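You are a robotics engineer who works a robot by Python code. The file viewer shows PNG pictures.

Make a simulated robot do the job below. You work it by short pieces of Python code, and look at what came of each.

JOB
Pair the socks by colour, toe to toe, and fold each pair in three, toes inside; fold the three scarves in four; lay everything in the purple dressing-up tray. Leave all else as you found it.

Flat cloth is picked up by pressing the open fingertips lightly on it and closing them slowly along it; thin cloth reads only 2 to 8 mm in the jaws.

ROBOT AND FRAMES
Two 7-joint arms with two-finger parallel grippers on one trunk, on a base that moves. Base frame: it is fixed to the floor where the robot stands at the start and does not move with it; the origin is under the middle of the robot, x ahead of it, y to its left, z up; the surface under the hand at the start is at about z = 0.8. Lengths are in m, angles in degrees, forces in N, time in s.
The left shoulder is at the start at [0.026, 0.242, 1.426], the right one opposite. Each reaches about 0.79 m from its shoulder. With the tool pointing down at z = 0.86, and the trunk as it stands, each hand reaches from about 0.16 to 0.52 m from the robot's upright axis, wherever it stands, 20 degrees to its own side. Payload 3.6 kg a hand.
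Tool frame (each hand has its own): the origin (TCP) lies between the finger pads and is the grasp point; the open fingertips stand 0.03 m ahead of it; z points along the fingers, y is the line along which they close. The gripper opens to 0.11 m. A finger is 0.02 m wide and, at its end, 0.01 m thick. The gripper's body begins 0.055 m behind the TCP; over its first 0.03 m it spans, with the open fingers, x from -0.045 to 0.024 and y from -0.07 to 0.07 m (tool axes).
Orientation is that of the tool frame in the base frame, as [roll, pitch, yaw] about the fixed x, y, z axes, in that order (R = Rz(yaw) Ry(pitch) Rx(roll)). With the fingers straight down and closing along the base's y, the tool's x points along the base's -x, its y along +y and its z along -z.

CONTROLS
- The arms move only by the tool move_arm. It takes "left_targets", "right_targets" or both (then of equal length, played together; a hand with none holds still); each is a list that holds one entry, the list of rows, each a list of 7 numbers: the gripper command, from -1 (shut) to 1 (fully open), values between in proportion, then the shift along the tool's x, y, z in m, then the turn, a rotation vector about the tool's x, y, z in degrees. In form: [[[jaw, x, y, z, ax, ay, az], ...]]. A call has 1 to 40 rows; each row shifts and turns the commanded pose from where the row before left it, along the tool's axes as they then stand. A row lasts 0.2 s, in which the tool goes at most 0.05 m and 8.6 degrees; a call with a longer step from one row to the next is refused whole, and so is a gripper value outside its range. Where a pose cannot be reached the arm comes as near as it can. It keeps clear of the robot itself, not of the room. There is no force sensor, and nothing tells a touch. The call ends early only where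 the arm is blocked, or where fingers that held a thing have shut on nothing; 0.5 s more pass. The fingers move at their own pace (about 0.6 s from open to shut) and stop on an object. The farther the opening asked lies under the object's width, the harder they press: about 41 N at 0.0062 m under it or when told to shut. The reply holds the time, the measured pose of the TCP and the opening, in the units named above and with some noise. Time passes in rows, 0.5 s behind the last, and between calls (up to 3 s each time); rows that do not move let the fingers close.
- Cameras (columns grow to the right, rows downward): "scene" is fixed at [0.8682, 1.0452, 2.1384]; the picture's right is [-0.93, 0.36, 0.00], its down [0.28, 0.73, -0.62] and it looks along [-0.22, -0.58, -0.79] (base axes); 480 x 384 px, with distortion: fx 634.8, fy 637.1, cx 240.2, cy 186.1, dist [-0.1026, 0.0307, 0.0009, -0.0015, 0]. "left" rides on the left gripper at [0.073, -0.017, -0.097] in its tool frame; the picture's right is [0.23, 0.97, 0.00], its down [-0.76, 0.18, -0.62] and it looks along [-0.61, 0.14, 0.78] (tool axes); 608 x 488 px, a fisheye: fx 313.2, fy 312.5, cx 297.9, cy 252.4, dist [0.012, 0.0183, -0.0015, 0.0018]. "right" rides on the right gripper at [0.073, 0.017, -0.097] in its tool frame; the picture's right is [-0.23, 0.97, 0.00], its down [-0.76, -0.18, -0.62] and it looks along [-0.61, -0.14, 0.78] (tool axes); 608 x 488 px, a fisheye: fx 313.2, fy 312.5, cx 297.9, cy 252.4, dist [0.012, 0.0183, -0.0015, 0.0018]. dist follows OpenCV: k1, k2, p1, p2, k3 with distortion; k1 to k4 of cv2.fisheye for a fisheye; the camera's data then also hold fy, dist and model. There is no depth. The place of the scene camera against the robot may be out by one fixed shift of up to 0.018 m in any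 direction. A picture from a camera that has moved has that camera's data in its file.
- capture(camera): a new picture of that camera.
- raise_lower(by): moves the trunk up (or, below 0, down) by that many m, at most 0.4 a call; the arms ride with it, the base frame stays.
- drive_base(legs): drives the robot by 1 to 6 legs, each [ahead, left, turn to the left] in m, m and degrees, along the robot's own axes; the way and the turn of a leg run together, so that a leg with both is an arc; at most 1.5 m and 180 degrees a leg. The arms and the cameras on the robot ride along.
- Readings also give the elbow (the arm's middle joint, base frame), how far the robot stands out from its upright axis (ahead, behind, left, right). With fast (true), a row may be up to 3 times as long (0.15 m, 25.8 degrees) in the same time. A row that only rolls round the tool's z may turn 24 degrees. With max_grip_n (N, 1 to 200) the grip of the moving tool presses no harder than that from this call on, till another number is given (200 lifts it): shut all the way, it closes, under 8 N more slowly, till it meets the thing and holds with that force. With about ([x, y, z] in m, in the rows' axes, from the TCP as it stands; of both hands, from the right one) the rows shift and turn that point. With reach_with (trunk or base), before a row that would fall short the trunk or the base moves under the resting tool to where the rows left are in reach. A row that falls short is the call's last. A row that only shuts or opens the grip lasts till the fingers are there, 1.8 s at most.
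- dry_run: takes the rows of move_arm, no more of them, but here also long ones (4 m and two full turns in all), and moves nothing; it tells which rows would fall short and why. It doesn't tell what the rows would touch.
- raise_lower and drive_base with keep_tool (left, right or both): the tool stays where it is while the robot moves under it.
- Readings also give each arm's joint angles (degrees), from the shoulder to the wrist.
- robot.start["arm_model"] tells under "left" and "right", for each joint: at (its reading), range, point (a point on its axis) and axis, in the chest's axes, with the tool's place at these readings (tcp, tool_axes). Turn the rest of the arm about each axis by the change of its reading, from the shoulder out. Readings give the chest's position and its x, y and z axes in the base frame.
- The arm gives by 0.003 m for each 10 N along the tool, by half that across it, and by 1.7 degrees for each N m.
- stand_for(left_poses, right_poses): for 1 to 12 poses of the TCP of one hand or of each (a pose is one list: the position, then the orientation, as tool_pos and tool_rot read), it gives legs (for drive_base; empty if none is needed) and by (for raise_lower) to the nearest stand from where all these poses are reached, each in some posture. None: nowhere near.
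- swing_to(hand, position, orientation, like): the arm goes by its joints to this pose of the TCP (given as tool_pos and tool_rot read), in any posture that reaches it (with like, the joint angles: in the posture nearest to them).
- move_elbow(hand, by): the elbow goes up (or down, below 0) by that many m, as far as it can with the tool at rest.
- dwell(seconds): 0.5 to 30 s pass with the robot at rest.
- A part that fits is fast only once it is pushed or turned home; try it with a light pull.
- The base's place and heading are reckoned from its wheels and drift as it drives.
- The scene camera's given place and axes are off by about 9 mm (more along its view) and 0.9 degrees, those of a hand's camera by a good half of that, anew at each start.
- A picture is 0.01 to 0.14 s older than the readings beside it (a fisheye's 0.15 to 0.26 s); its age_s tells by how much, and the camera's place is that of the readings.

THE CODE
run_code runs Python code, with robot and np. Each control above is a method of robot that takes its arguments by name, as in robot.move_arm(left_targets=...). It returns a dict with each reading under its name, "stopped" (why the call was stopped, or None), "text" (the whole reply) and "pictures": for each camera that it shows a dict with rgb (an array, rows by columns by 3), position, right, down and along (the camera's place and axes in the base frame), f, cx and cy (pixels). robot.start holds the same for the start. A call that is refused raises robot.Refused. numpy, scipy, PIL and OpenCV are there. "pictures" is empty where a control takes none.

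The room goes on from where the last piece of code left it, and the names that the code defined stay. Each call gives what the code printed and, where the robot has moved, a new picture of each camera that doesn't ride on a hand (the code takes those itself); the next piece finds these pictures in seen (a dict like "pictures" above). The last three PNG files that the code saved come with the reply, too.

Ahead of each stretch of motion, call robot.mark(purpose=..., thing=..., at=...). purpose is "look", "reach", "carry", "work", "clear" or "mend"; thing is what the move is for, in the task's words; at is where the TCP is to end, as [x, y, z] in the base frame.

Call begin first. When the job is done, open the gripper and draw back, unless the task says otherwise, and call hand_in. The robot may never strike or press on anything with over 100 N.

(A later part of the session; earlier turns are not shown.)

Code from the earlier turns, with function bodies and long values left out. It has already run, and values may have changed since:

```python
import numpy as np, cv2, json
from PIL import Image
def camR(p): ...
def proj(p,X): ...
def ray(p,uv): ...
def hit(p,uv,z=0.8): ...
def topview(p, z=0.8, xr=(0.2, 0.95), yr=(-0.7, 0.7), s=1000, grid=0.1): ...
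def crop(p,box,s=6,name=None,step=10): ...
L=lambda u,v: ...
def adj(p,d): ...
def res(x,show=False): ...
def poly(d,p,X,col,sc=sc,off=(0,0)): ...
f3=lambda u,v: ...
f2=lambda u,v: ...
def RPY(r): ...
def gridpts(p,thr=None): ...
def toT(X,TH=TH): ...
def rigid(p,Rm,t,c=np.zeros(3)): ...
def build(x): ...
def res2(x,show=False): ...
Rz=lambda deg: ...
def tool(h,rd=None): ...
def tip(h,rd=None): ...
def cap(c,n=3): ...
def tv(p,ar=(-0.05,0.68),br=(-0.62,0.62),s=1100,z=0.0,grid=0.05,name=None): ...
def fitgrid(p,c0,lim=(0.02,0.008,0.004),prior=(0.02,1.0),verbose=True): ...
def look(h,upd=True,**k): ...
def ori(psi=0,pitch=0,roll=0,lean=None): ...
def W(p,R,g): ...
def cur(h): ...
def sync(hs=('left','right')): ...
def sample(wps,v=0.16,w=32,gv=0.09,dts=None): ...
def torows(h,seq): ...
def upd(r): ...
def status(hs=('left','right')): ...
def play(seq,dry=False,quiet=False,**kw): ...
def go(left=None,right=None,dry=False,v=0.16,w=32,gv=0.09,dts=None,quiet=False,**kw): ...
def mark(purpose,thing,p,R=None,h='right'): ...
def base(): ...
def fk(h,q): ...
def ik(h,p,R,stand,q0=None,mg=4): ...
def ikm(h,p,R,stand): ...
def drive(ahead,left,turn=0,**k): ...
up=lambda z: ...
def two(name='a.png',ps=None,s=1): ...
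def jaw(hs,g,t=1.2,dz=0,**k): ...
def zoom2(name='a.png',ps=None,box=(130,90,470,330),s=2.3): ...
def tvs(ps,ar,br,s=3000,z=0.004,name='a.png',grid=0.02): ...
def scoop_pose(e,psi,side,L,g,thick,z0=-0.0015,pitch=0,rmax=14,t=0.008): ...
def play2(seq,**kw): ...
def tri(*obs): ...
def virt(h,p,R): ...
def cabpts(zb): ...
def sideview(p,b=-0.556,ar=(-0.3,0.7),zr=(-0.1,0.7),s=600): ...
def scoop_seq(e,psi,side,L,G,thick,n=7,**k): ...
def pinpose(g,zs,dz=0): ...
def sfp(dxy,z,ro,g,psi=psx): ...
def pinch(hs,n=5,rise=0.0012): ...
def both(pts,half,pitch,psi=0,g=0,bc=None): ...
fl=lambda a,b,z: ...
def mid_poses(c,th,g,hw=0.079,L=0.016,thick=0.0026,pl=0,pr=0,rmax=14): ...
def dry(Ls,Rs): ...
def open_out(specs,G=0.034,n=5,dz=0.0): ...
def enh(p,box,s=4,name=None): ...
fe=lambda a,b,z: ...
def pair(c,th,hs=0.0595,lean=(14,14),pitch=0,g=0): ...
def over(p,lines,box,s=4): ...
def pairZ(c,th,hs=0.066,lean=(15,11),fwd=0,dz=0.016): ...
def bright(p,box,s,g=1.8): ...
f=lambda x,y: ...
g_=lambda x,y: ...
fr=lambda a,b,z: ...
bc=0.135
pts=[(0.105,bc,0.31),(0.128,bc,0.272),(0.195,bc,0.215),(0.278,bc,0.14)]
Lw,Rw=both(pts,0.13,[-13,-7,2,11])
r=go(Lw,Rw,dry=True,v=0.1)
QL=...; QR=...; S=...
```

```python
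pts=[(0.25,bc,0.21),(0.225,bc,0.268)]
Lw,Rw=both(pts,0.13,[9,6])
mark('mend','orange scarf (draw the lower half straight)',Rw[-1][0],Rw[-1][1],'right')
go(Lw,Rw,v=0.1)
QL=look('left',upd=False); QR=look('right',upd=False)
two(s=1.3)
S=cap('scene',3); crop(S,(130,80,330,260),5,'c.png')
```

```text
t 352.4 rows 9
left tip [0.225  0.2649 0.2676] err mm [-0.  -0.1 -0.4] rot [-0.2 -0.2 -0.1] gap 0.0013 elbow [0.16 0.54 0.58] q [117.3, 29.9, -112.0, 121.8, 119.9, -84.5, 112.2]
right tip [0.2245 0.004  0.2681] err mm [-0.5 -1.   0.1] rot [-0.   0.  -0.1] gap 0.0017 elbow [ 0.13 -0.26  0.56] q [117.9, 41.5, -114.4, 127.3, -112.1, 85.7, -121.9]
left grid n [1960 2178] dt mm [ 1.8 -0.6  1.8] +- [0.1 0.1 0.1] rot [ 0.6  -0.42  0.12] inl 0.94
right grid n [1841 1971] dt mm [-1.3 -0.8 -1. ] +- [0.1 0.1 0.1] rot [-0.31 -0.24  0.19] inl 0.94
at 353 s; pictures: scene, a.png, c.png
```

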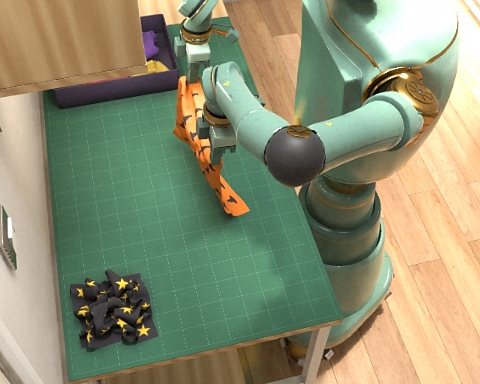

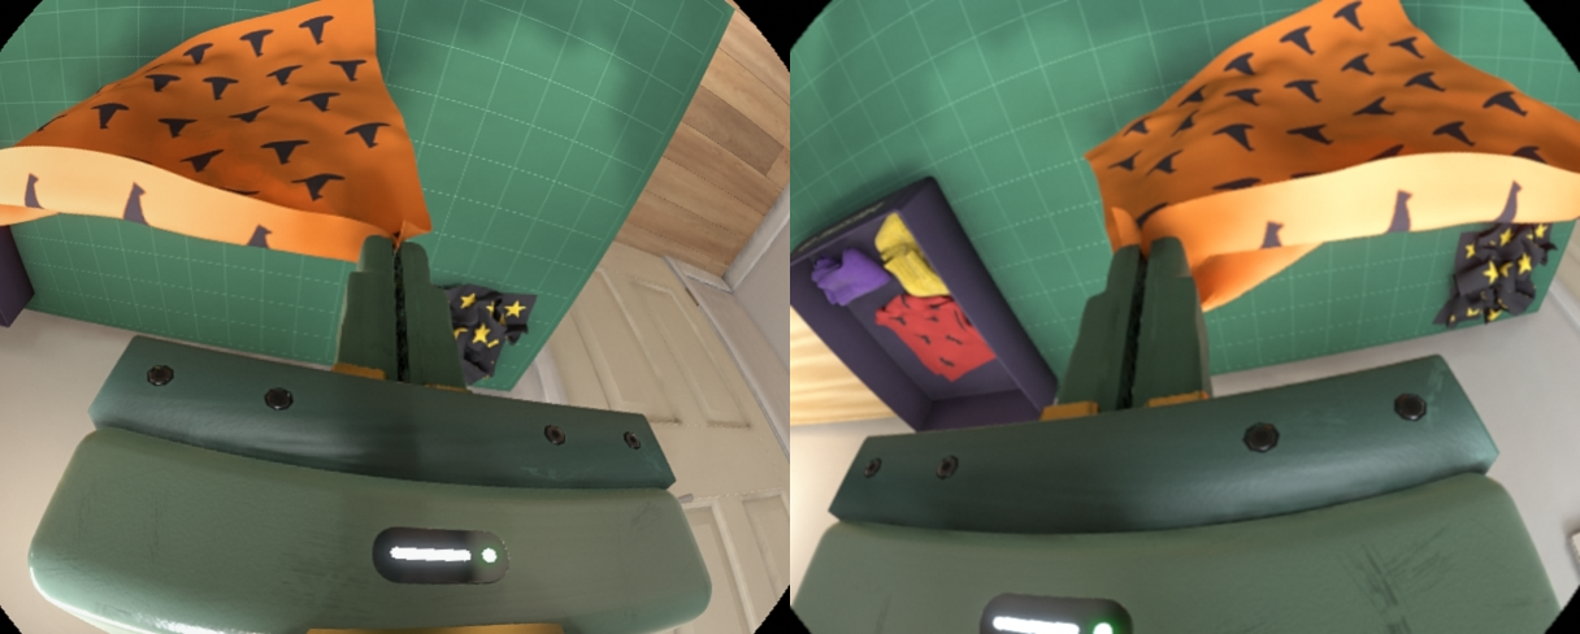

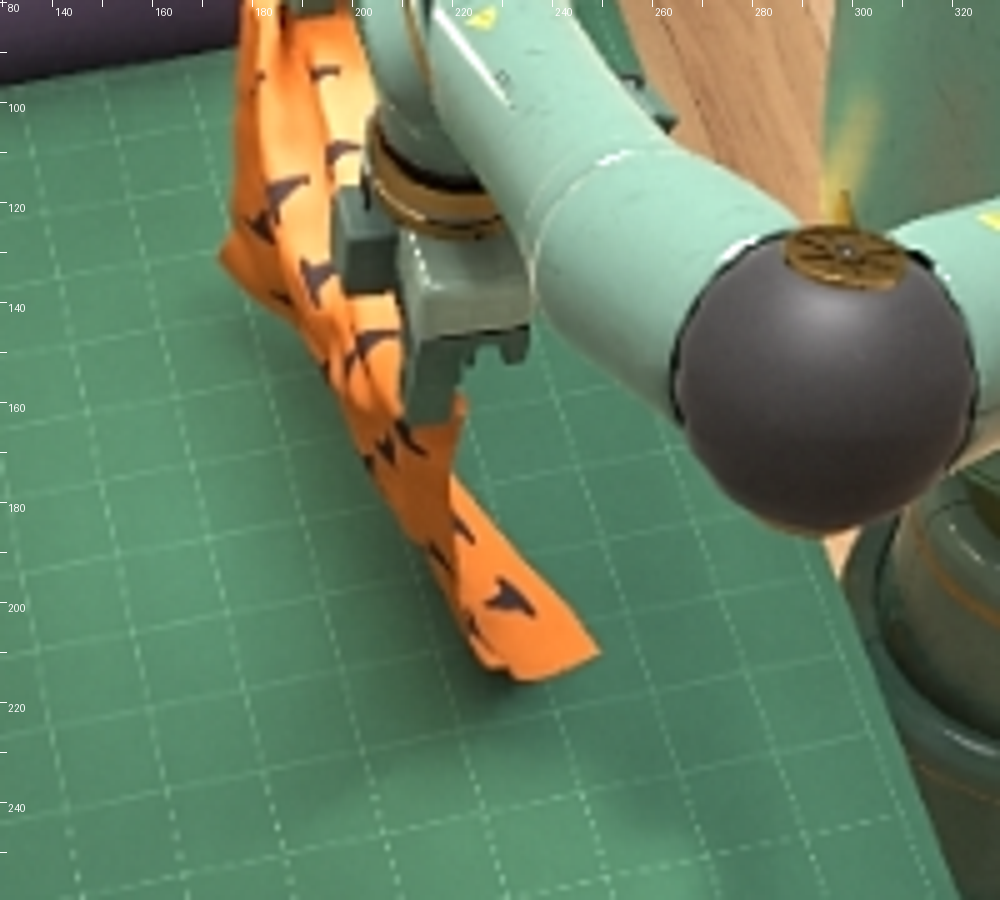

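```python
print(tri((QR,(228,120)),(S,(173.5,131))),hit(S,[(249.5,210)],0.001))
pts=[(0.175,bc,0.29),(0.10,bc,0.292)]
Lw,Rw=both(pts,0.13,[-2,-13])
for w in Rw: w[0][2]+=0.008
r=go(Lw,Rw,dry=True)
mark('mend','orange scarf (draw the bottom hem straight)',Rw[-1][0],Rw[-1][1],'right')
go(Lw,Rw,v=0.09)
QL=look('left',upd=False); QR=look('right',upd=False)
two(s=1.3)
S=cap('scene',3); crop(S,(130,80,330,260),5,'c.png')
```

```text
(array([ 0.2678, -0.0859, -0.0031]), np.float64(0.0052)) [[0.133437   0.22582751 0.001     ]]
6 rows: every row is in reach
t 356.1 rows 10
left tip [0.0999 0.2648 0.2921] err mm [-0.1 -0.2  0.1] rot [-0.1  0.1 -0.1] gap 0.0013 elbow [0.15 0.54 0.6 ] q [121.7, 30.9, -109.9, 131.9, 142.6, -84.1, 113.8]
right tip [0.1004 0.0045 0.3007] err mm [ 0.4 -0.5  0.7] rot [-0.  -0.1  0.1] gap 0.0017 elbow [ 0.12 -0.28  0.57] q [118.8, 44.8, -107.0, 137.8, -92.9, 93.6, -121.0]
left grid n [2074 2020] dt mm [3.3 0.1 2.7] +- [0.2 0.2 0.1] rot [ 0.59 -0.22  0.06] inl 0.94
right grid n [2643 2415] dt mm [ 1.  -1.9 -1.7] +- [0.2 0.1 0.1] rot [-0.35 -0.05  0.21] inl 0.92
at 357 s; pictures: scene, a.png, c.png
```

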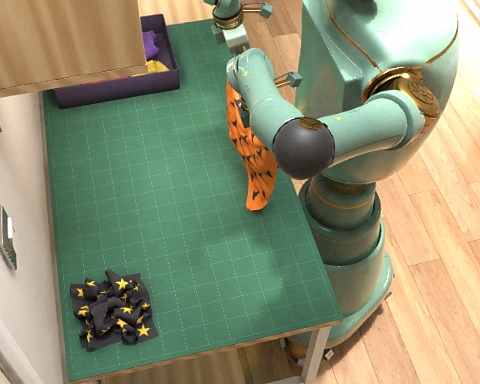

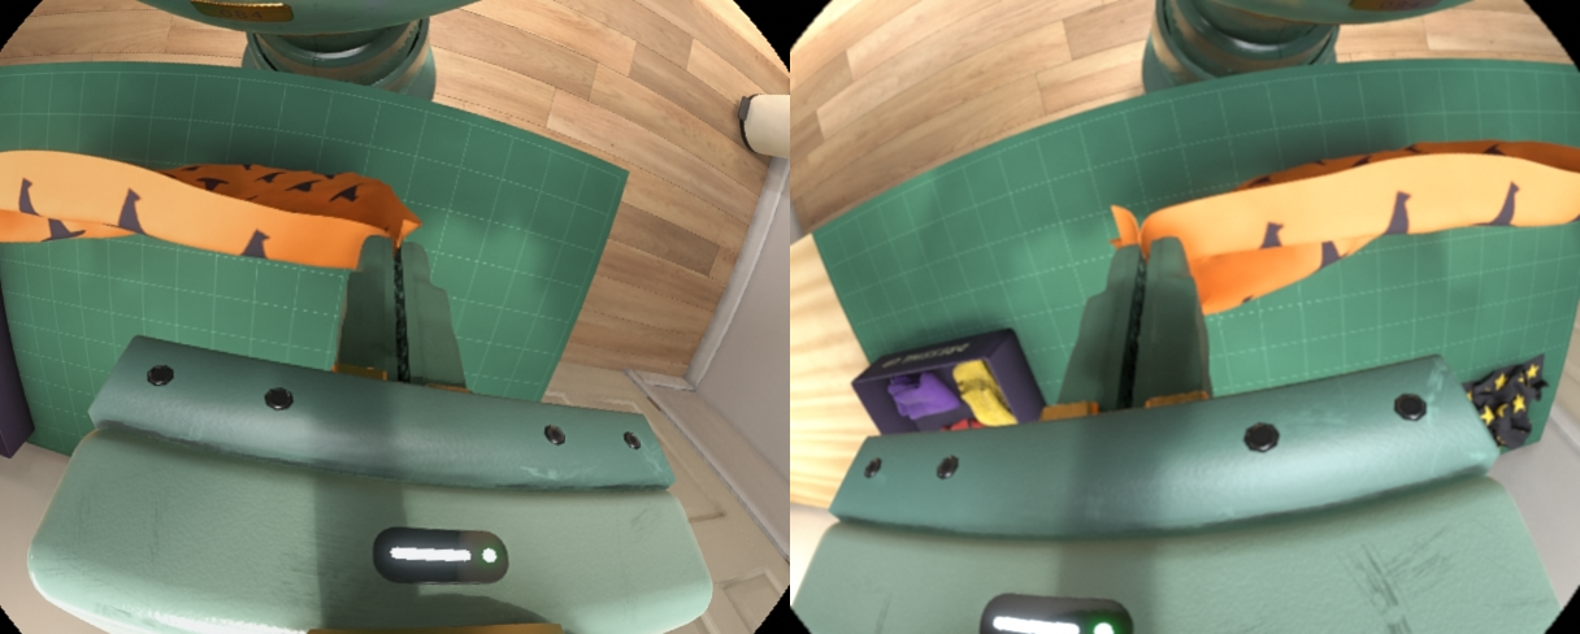

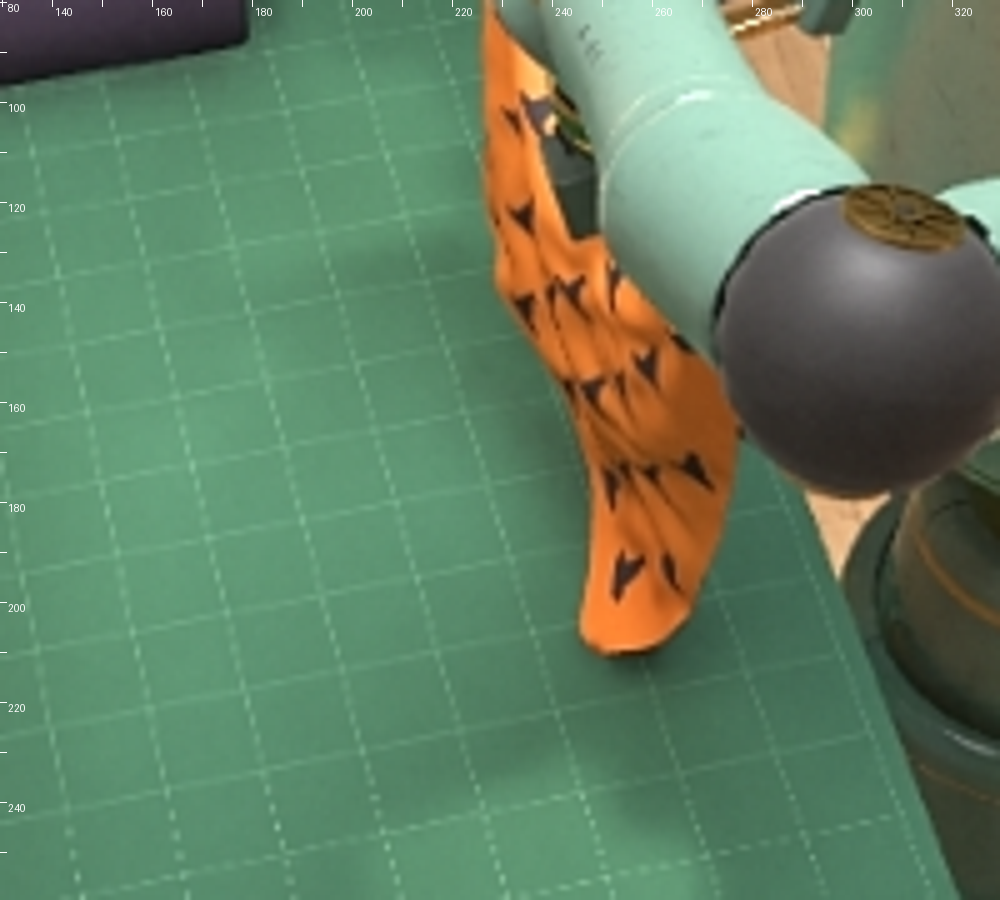

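```python
print(tri((QR,(247,186)),(S,(228.5,136))),hit(S,[(247,208)],0.003))
pts=[(0.145,bc,0.287),(0.20,bc,0.245)]
Lw,Rw=both(pts,0.13,[-6,2])
Rw[0][0][2]-=0.004; Rw[1][0][2]-=0.004
mark('work','orange scarf (first fold: lay the lower half)',Rw[-1][0],Rw[-1][1],'right')
go(Lw,Rw,v=0.06)
QL=look('left',upd=False); QR=look('right',upd=False)
two(s=1.3)
S=cap('scene',3); crop(S,(130,80,330,260),5,'c.png')
```

```text
(array([ 0.1355, -0.0877, -0.0402]), np.float64(0.0247)) [[0.13846943 0.21963956 0.003     ]]
t 360.0 rows 12
left tip [0.2001 0.2646 0.2448] err mm [ 0.1 -0.4 -0.2] rot [ 0.2 -0.  -0.2] gap 0.0013 elbow [0.16 0.54 0.56] q [114.5, 29.9, -113.2, 123.8, 119.4, -82.7, 113.1]
right tip [0.2003 0.0045 0.2415] err mm [ 0.3 -0.5  0.5] rot [-0.2 -0.   0.1] gap 0.0017 elbow [ 0.14 -0.26  0.55] q [114.5, 41.4, -116.0, 129.1, -112.1, 83.9, -119.3]
left grid n [2142 2352] dt mm [ 2.5 -0.2  2.2] +- [0.1 0.1 0.1] rot [ 0.62 -0.31  0.09] inl 0.93
right grid n [2272 2290] dt mm [-1.4 -1.3 -0.9] +- [0.1 0.1 0.1] rot [-0.27 -0.25  0.19] inl 0.9
at 360 s; pictures: scene, a.png, c.png
```

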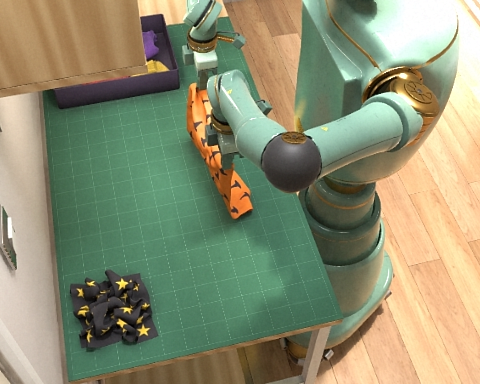

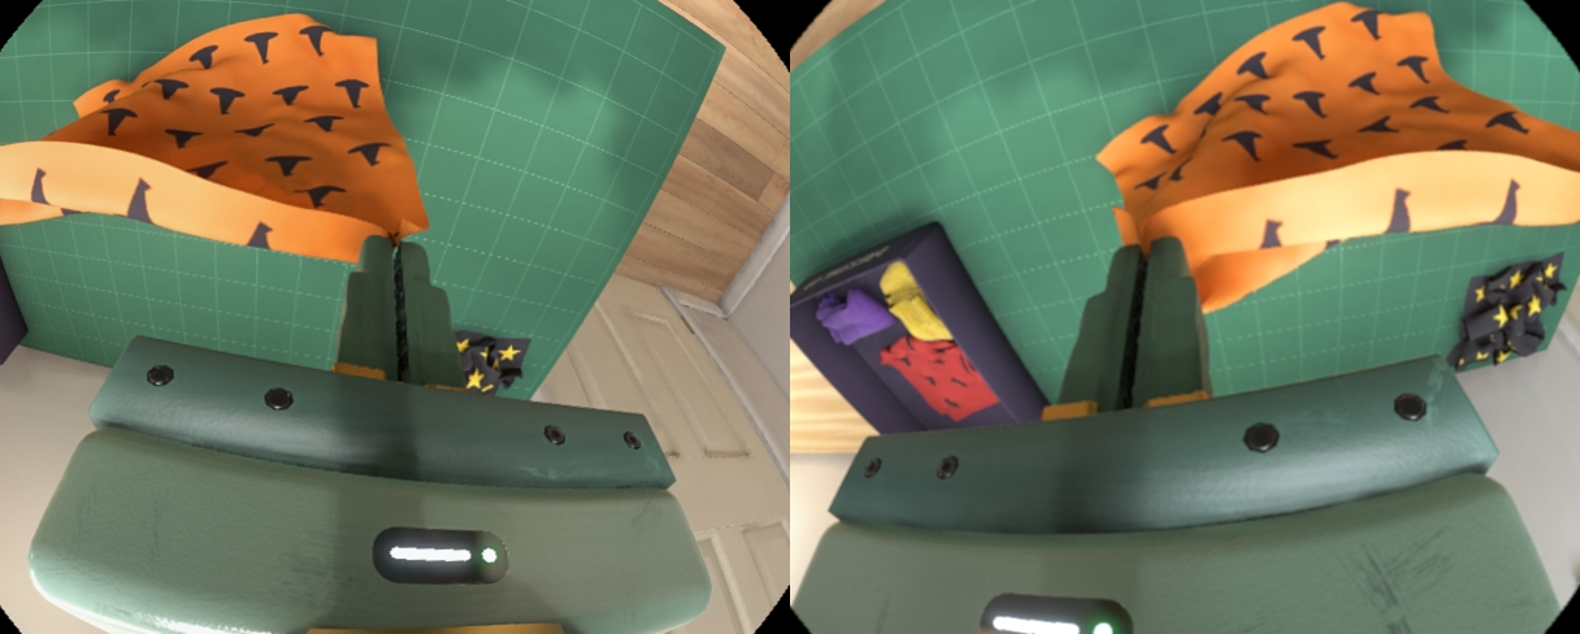

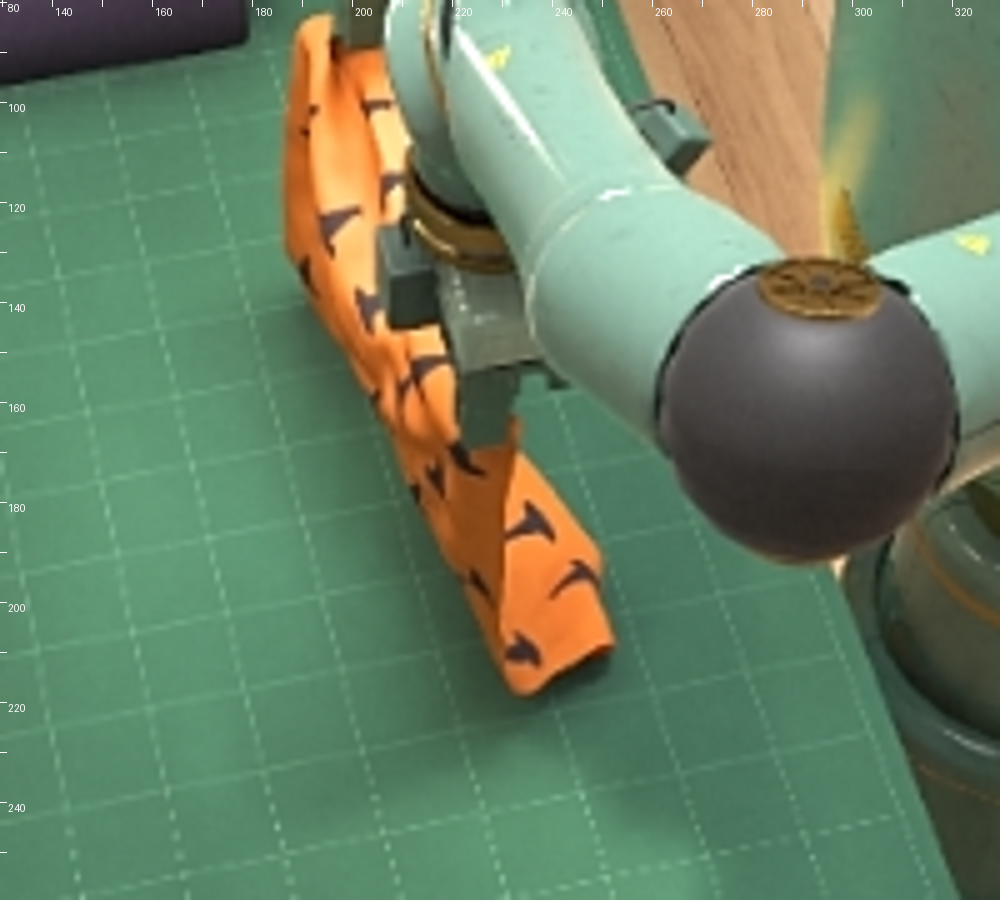

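```python
prs={'Rcorner':((74,103),(1096,158)),'r1_5':((316,38),(1368,20)),'r1_4':((262,42),(1310,40)),'r1_3':((204,55),(1253,65)),'r2_5':((353,90),(1415,68)),'r2_4':((290,94),(1362,84)),'r2_3':((227,98),(1310,102)),'r2_2':((170,88),(1253,102)),
 'r3_5':((370,152),(1508,122)),'r3_4':((323,123),(1427,104)),'r3_3':((255,130),(1378,126)),'r3_2':((183,137),(1315,149)),'r3_1':((117,119),(1245,143))}
for k,(a,b) in prs.items(): print(k,*tri((QL,f(*a)),(QR,g_(*b))))
```

```text
Rcorner [ 0.2173 -0.0657 -0.0022] 0.0003
r1_5 [0.1363 0.1881 0.0116] 0.0014
r1_4 [ 0.1487  0.1392 -0.0017] 0.0006
r1_3 [0.1646 0.0866 0.0006] 0.0
r2_5 [0.1771 0.228  0.0166] 0.0006
r2_4 [0.1894 0.1753 0.0171] 0.0
r2_3 [0.1976 0.1232 0.03  ] 0.0003
r2_2 [0.1894 0.0749 0.0427] 0.0005
r3_5 [0.2013 0.2515 0.1147] 0.0006
r3_4 [0.2002 0.2126 0.0615] 0.0002
r3_3 [0.2116 0.1627 0.0727] 0.0007
r3_2 [0.2203 0.1078 0.0841] 0.0006
r3_1 [0.2046 0.0571 0.0982] 0.0001
at 360 s; pictures: none, as the robot has not moved
```

```python
Lw=[W((0.175,0.265,0.31),ori(5,-1),0),W((0.14,0.265,0.35),ori(8,-5),0)]
Rw=[W((0.15,0.008,0.29),ori(5,-10),0),W((0.105,0.010,0.325),ori(8,-22),0)]
r=go(Lw,Rw,dry=True)
if 'every row' in r['text']:
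    mark('mend','orange scarf (hang it free and level)',Rw[-1][0],Rw[-1][1],'right')
    go(Lw,Rw,v=0.08)
    upd(robot.dwell(seconds=1.5))
    QL=look('left',upd=False); QR=look('right',upd=False)
    two(s=1.3)
    S=cap('scene',3); crop(S,(170,60,330,240),5,'c.png')
```

```text
6 rows: every row is in reach
t 362.6 rows 10
left tip [0.1397 0.2647 0.3494] err mm [-0.3 -0.3 -0.6] rot [0.1 0.  0. ] gap 0.0013 elbow [0.12 0.55 0.64] q [131.3, 32.3, -108.2, 127.6, 147.9, -88.3, 118.7]
right tip [0.105  0.0093 0.3257] err mm [-0.  -0.7  0.7] rot [-0.4  0.  -0.1] gap 0.0017 elbow [ 0.13 -0.26  0.58] q [120.3, 40.4, -107.4, 128.5, -84.3, 100.8, -138.6]
left grid n [2621 2661] dt mm [ 2.6 -0.1  2.5] +- [0.2 0.2 0.1] rot [ 0.66 -0.33  0.16] inl 0.95
right grid n [2117 2060] dt mm [ 1.1 -1.8 -2. ] +- [0.3 0.2 0.1] rot [-0.49 -0.15  0.22] inl 0.88
at 364 s; pictures: scene, a.png, c.png
```

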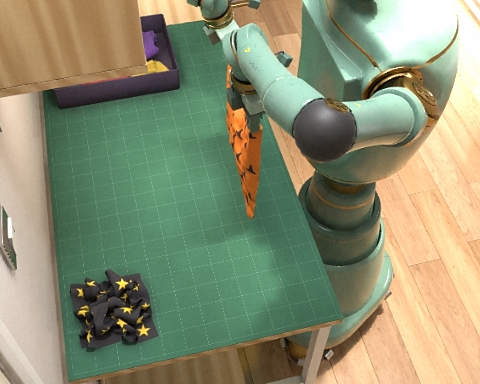

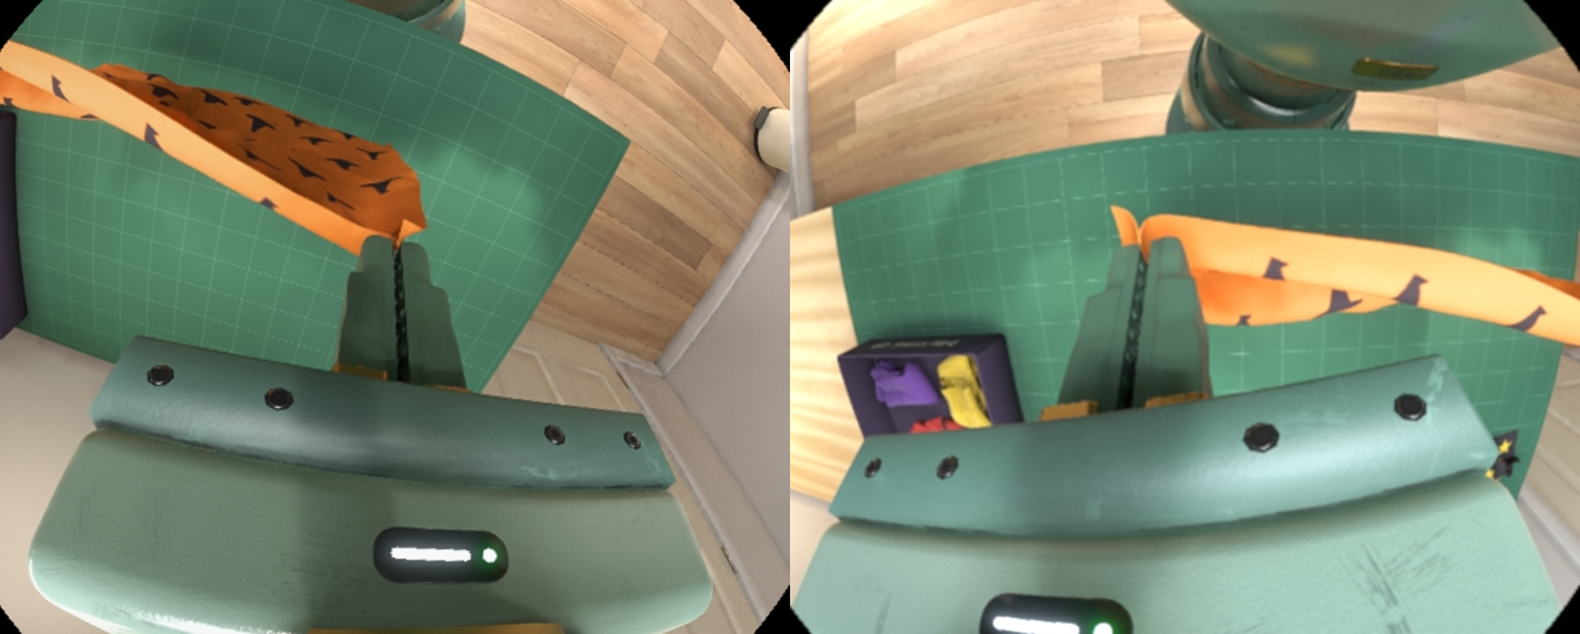

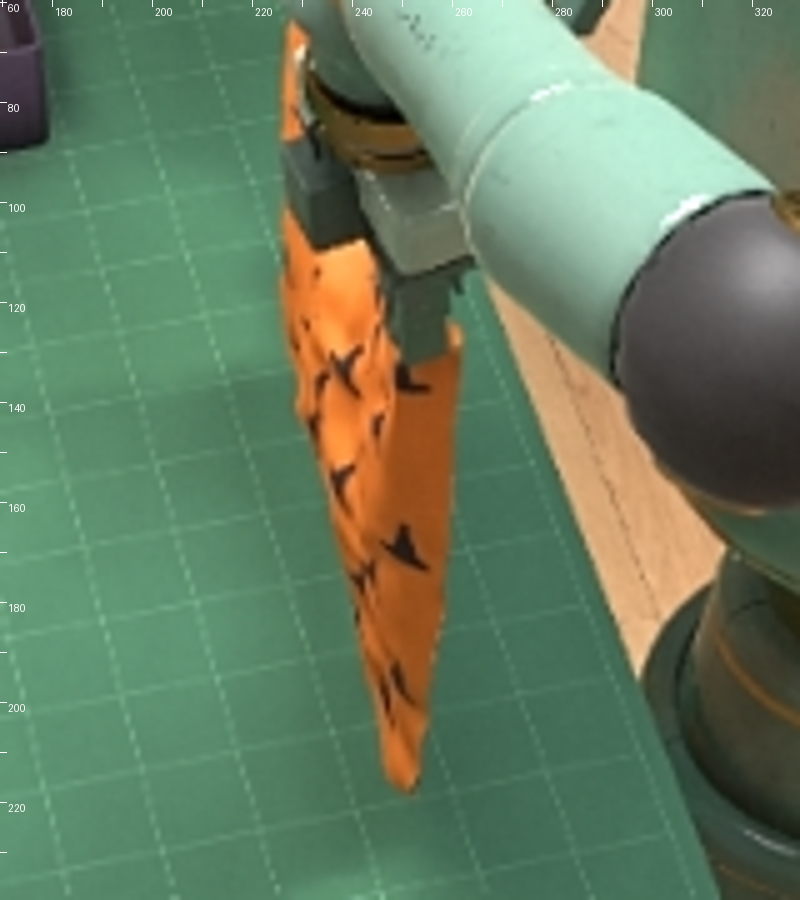

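```python
Image.fromarray(np.array(crop(QL,(50,30,350,200),4))).save('a.png'); crop(S,(215,120,275,225),9,'c.png')
print(tri((QL,(302,113)),(S,(252,218))), tri((QL,(78,50)),(S,(229,142))))
```

```text
(array([0.1414, 0.2794, 0.0431]), np.float64(0.0009)) (array([ 0.1297, -0.096 , -0.0461]), np.float64(0.0373))
at 364 s; pictures: a.png, c.png
```

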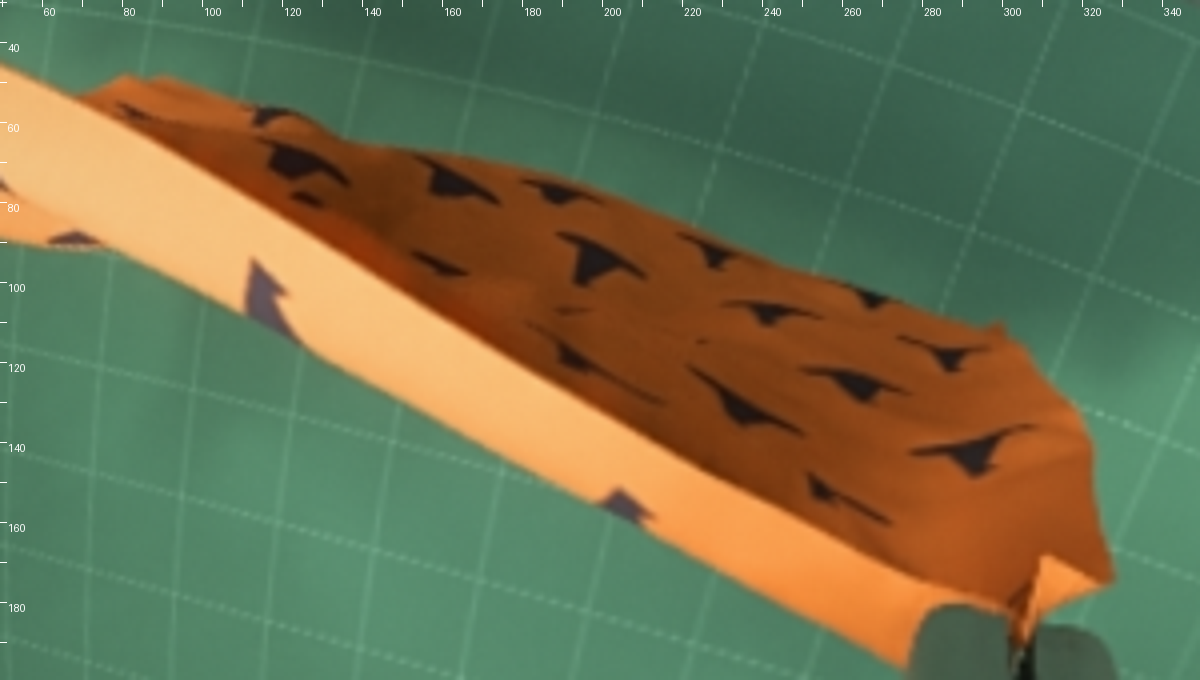

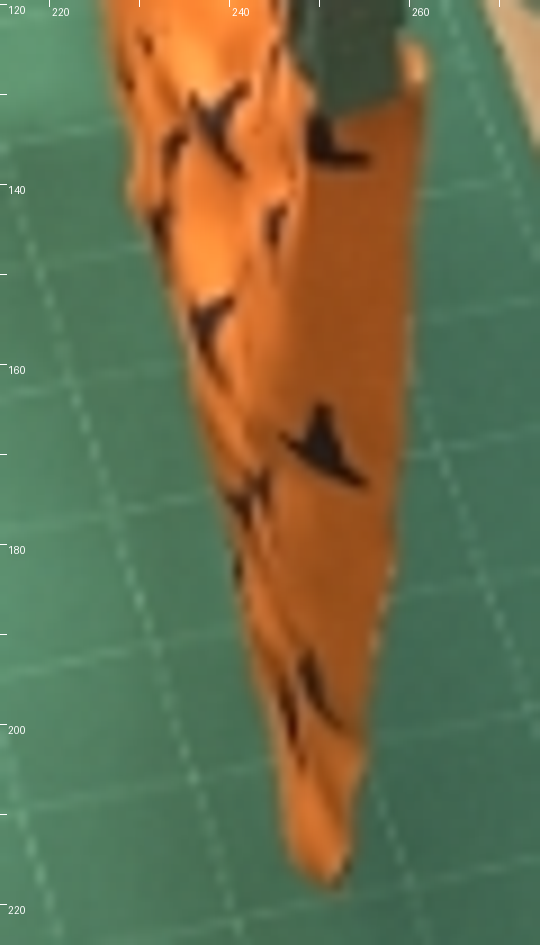

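```python
for z in (0.0,0.02,0.04,0.06,0.08): print(z,hit(QL,[(80,48),(90,48)],z).round(3).tolist(),hit(S,[(229,142),(227,120)],z).round(3).tolist())
```

```text
0.0 [[0.137, -0.103, 0.0], [0.134, -0.083, 0.0]] [[0.13, -0.011, 0.0], [0.116, -0.093, 0.0]]
0.02 [[0.135, -0.089, 0.02], [0.132, -0.07, 0.02]] [[0.134, 0.006, 0.02], [0.12, -0.075, 0.02]]
0.04 [[0.132, -0.075, 0.04], [0.13, -0.057, 0.04]] [[0.138, 0.023, 0.04], [0.125, -0.057, 0.04]]
0.06 [[0.13, -0.061, 0.06], [0.128, -0.044, 0.06]] [[0.142, 0.04, 0.06], [0.129, -0.038, 0.06]]
0.08 [[0.128, -0.048, 0.08], [0.126, -0.031, 0.08]] [[0.146, 0.058, 0.08], [0.133, -0.02, 0.08]]
at 364 s; pictures: none, as the robot has not moved
```

```python
Lp=[(0.138,0.265,0.322),(0.162,0.265,0.286),(0.225,0.265,0.23),(0.298,0.265,0.152)]
Rp=[(0.103,0.011,0.284),(0.127,0.011,0.248),(0.19,0.011,0.193),(0.263,0.011,0.118)]
Lw=[W(p,ori(8,pi),0) for p,pi in zip(Lp,[-5,-2,4,10])]; Rw=[W(p,ori(8,pi),0) for p,pi in zip(Rp,[-22,-20,-17,-14])]
r=go(Lw,Rw,dry=True)
if 'every row' in r['text']:
    mark('work','orange scarf (first fold: lay the lower half)',Rw[-1][0],Rw[-1][1],'right')
    go(Lw,Rw,v=[0.05,0.06,0.09,0.1])
    QL=look('left',upd=False); QR=look('right',upd=False)
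    two(s=1.3)
    S=cap('scene',3); crop(S,(130,80,330,260),5,'c.png')
    tvs([QL,QR,S],(0.08,0.34),(-0.08,0.32),1300,0.002,'b.png',0.02)
```

```text
11 rows: every row is in reach
t 368.4 rows 20
left tip [0.2984 0.2646 0.1515] err mm [ 0.4 -0.4 -0.5] rot [-0.2 -0.   0.1] gap 0.0013 elbow [0.19 0.51 0.5 ] q [101.7, 23.7, -118.6, 104.5, 100.0, -74.9, 112.4]
right tip [0.263  0.0107 0.1181] err mm [ 0.  -0.3  0.1] rot [-0.3  0.2  0.2] gap 0.0017 elbow [ 0.19 -0.2   0.47] q [96.0, 27.2, -120.0, 92.2, -100.1, 81.5, -151.6]
left grid n [2102 2349] dt mm [ 1.3 -1.4  1.8] +- [0.1 0.1 0.1] rot [ 0.61 -0.17  0.09] inl 0.97
right grid n [1464 1708] dt mm [ 1.4 -0.6 -0.7] +- [0.1 0.1 0.1] rot [-0.37 -0.02  0.26] inl 0.93
at 369 s; pictures: scene, a.png, c.png, b.png
```

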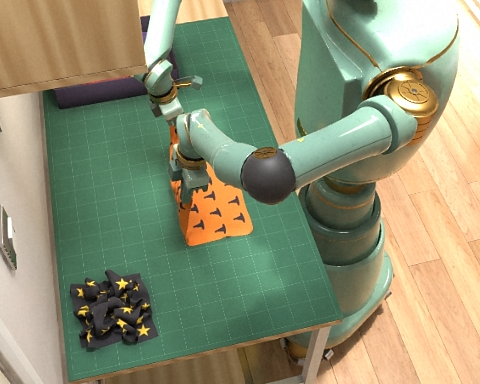

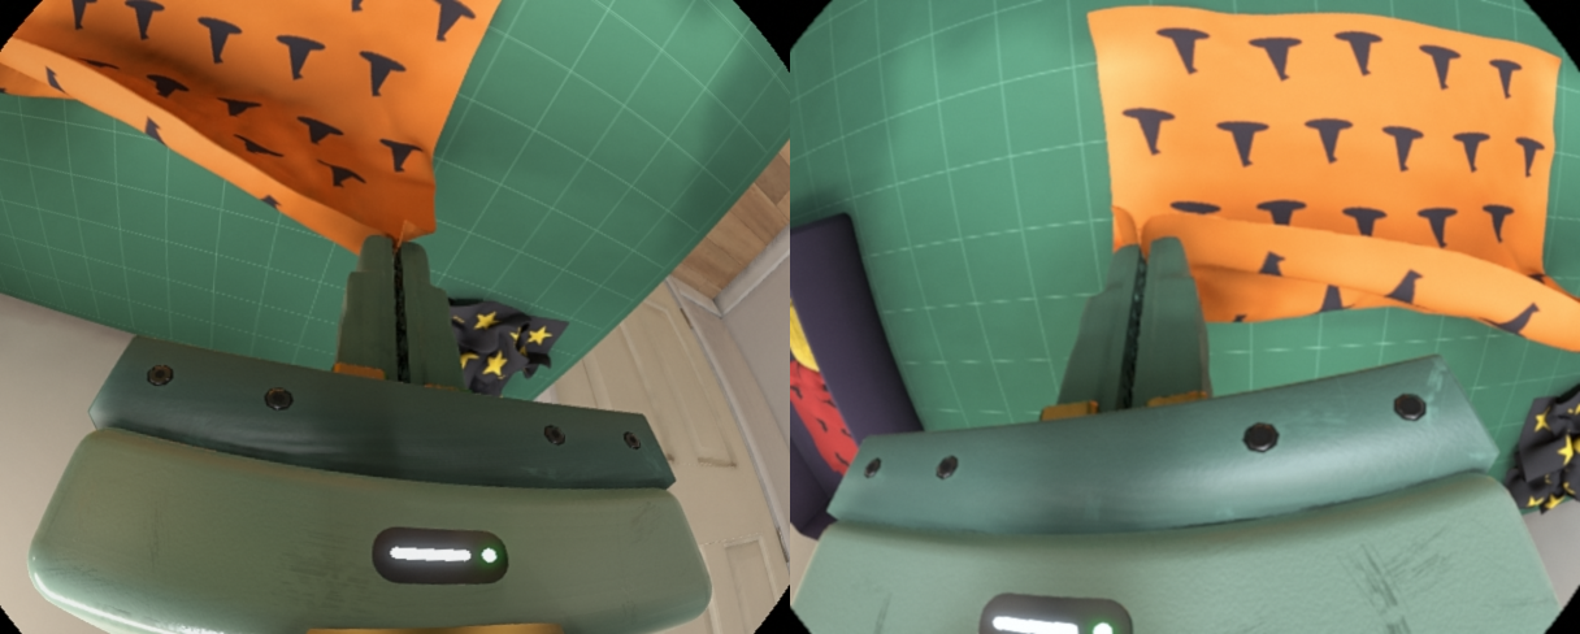

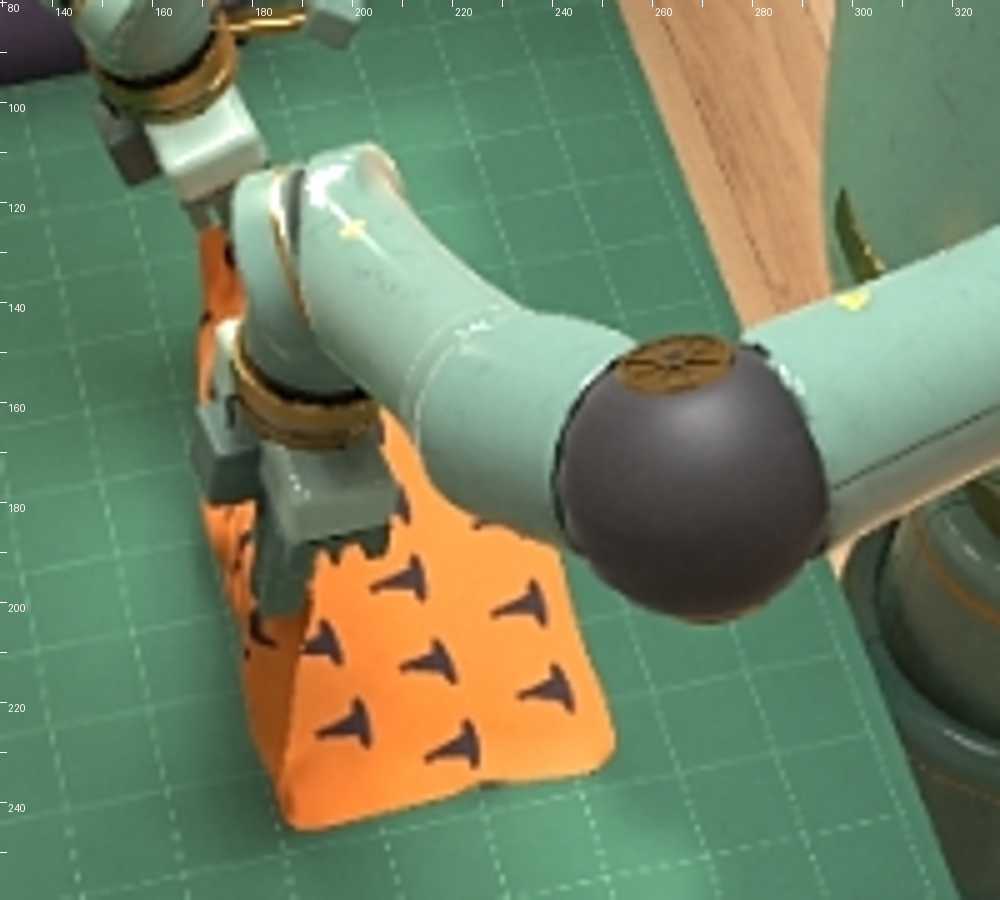

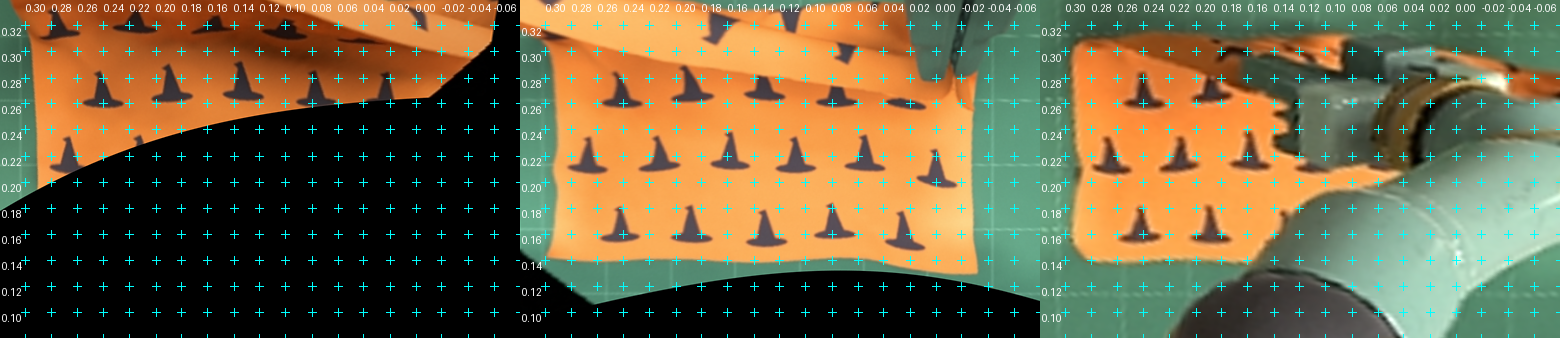

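```python
Lp=[(0.29,0.263,0.118),(0.25,0.262,0.078),(0.195,0.261,0.045)]
Rp=[(0.265,0.008,0.092),(0.238,0.006,0.062),(0.19,0.004,0.04)]
Lw=[W(p,ori(ps,pi),0) for p,ps,pi in zip(Lp,[6,3,0],[10,8,5])]; Rw=[W(p,ori(ps,pi),0) for p,ps,pi in zip(Rp,[6,3,0],[-11,-5,2])]
mark('work','orange scarf (first fold: bring the upper half over)',Rw[-1][0],Rw[-1][1],'right')
go(Lw,Rw,v=0.09)
QL=look('left'); QR=look('right')
two(s=1.3)
S=cap('scene',3); crop(S,(130,80,330,260),5,'c.png')
tvs([QL,QR],(0.10,0.34),(-0.06,0.32),2000,0.002,'b.png',0.02)
```

```text
t 371.4 rows 11
left tip [0.1951 0.2611 0.0444] err mm [ 0.1  0.1 -0.6] rot [ 0.3 -0.1  0. ] gap 0.0013 elbow [0.18 0.51 0.42] q [87.5, 23.3, -124.3, 112.2, 80.8, -70.1, 119.2]
right tip [0.1902 0.0036 0.041 ] err mm [ 0.2 -0.4  1. ] rot [-0.2 -0.1 -0.1] gap 0.0017 elbow [ 0.17 -0.23  0.42] q [87.0, 34.1, -126.2, 115.3, -137.3, 67.4, -105.7]
left grid n [1424 1836] dt mm [ 1.3 -1.4  2.6] +- [0. 0. 0.] rot [ 0.43 -0.36 -0.07] inl 0.98
right grid n [1305 1488] dt mm [ 0.1 -0.6 -0.7] +- [0. 0. 0.] rot [0.02 0.04 0.27] inl 0.89
at 371 s; pictures: scene, a.png, c.png, b.png
```

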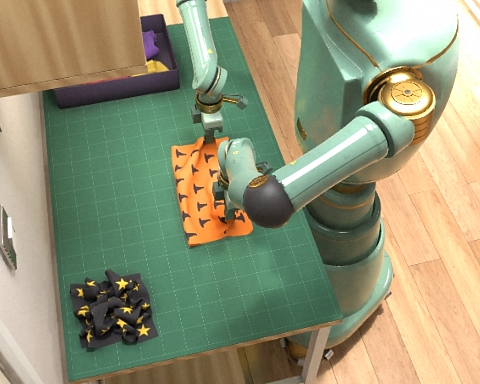

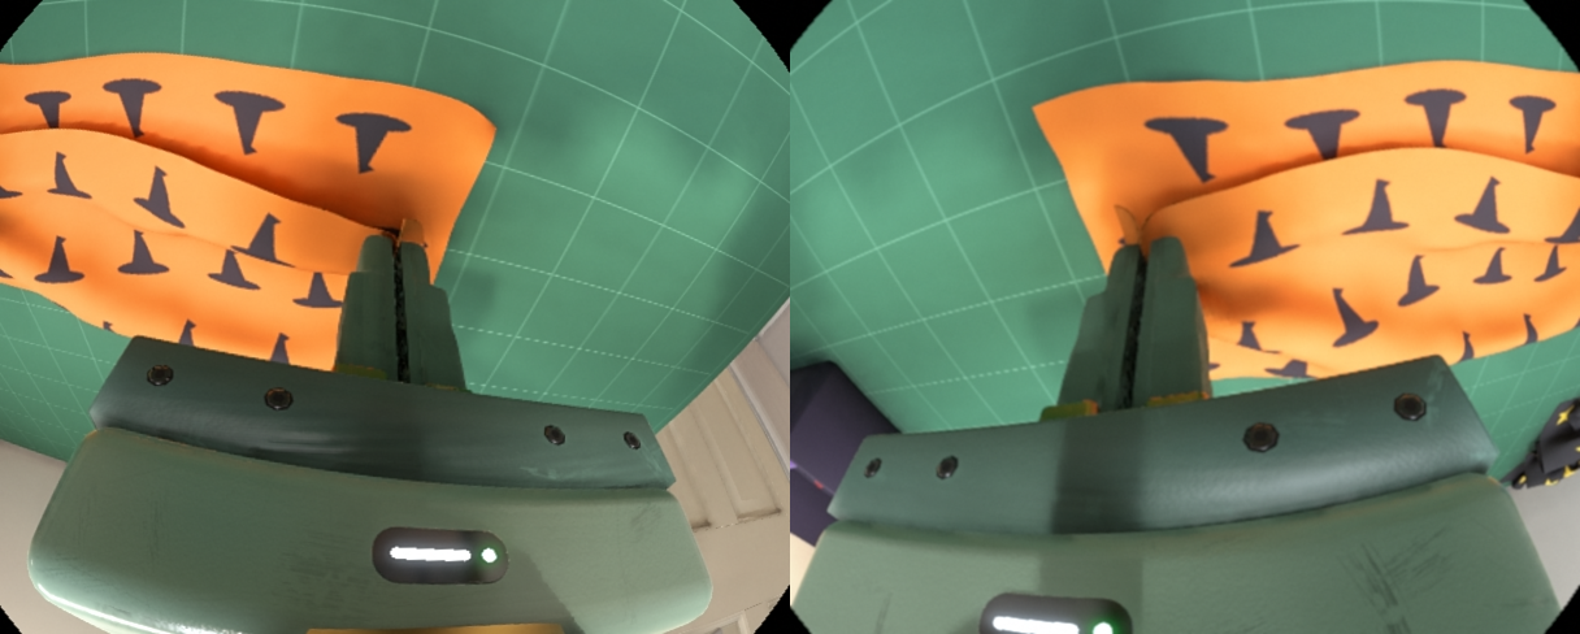

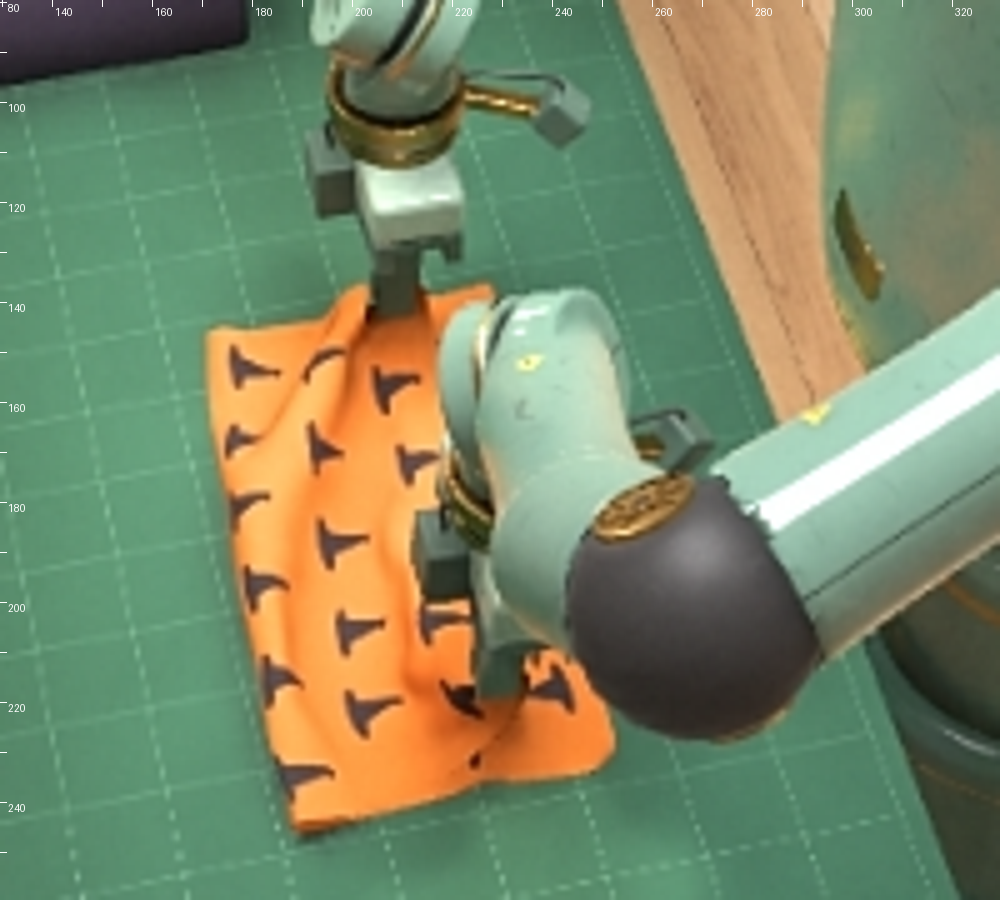

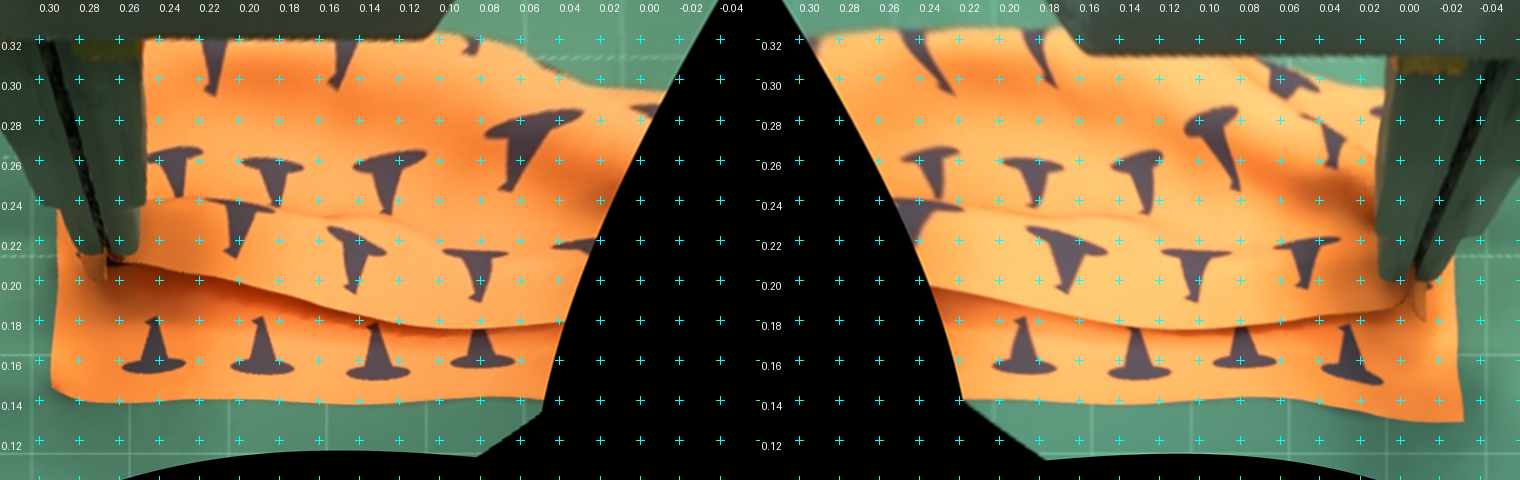

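```python
RLf,RRf=ori(0,3),ori(0,3)
pL=np.array([0.171,0.262,0.003]); pR=np.array([0.165,0.002,0.003])
mark('work','orange scarf (first fold: set the corners down)',pR,RRf,'right')
go([W(pL+[0.001,0,0.027],RLf,0),W(pL+[-0.001,0,0.012],RLf,0),W(pL,RLf,0)],[W(pR+[0.001,0,0.027],RRf,0),W(pR+[-0.001,0,0.012],RRf,0),W(pR,RRf,0)],v=0.06)
Q0L=look('left',upd=False); Q0R=look('right',upd=False)
mark('clear','orange scarf (let the corners go)',pR,RRf,'right')
play(open_out({'left':-1,'right':+1},G=0.032))
QL=look('left',upd=False); QR=look('right',upd=False)
two('a.png',[Q0L,Q0R],1.2); two('b.png',s=1.2)
S=cap('scene',3); crop(S,(130,80,330,260),5,'c.png')
```

```text
t 373.1 rows 7
left tip [0.1705 0.2621 0.005 ] err mm [-0.5  0.1  2. ] rot [-0.2 -0.4 -0.1] gap 0.0013 elbow [0.18 0.5  0.39] q [81.1, 22.0, -126.0, 109.3, 75.6, -68.6, 120.6]
right tip [0.1649 0.0015 0.0067] err mm [-0.1 -0.5  3.7] rot [ 0.2 -0.2  0. ] gap 0.0017 elbow [ 0.16 -0.23  0.4 ] q [81.4, 33.1, -128.3, 115.1, -146.3, 66.9, -99.1]
left grid n [1300 1723] dt mm [-0.1 -0.1 -0.2] +- [0. 0. 0.] rot [ 0.45 -0.26 -0.08] inl 0.93
right grid n [1177 1424] dt mm [0.1 0.3 0.6] +- [0. 0. 0.] rot [0.08 0.25 0.29] inl 0.89
t 374.6 rows 5
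left tip [0.1707 0.275  0.0047] err mm [-0.3 -2.   1.7] rot [ 0.4 -0.1  0. ] gap 0.0314 elbow [0.17 0.52 0.39] q [81.3, 24.8, -126.4, 110.5, 74.4, -67.3, 118.7]
right tip [ 0.1647 -0.0128  0.0043] err mm [-0.3  0.2  1.3] rot [-0.1  0.3  0. ] gap 0.0317 elbow [ 0.15 -0.24  0.4 ] q [81.7, 35.5, -129.1, 115.4, -145.8, 65.2, -100.6]
left grid n [1299 1681] dt mm [-0.1 -0.4 -0.3] +- [0. 0. 0.] rot [ 0.46 -0.27 -0.09] inl 0.93
right grid n [1138 1439] dt mm [0.1 0.3 0.3] +- [0. 0. 0.] rot [0.09 0.15 0.27] inl 0.89
at 375 s; pictures: scene, a.png, b.png, c.png
```

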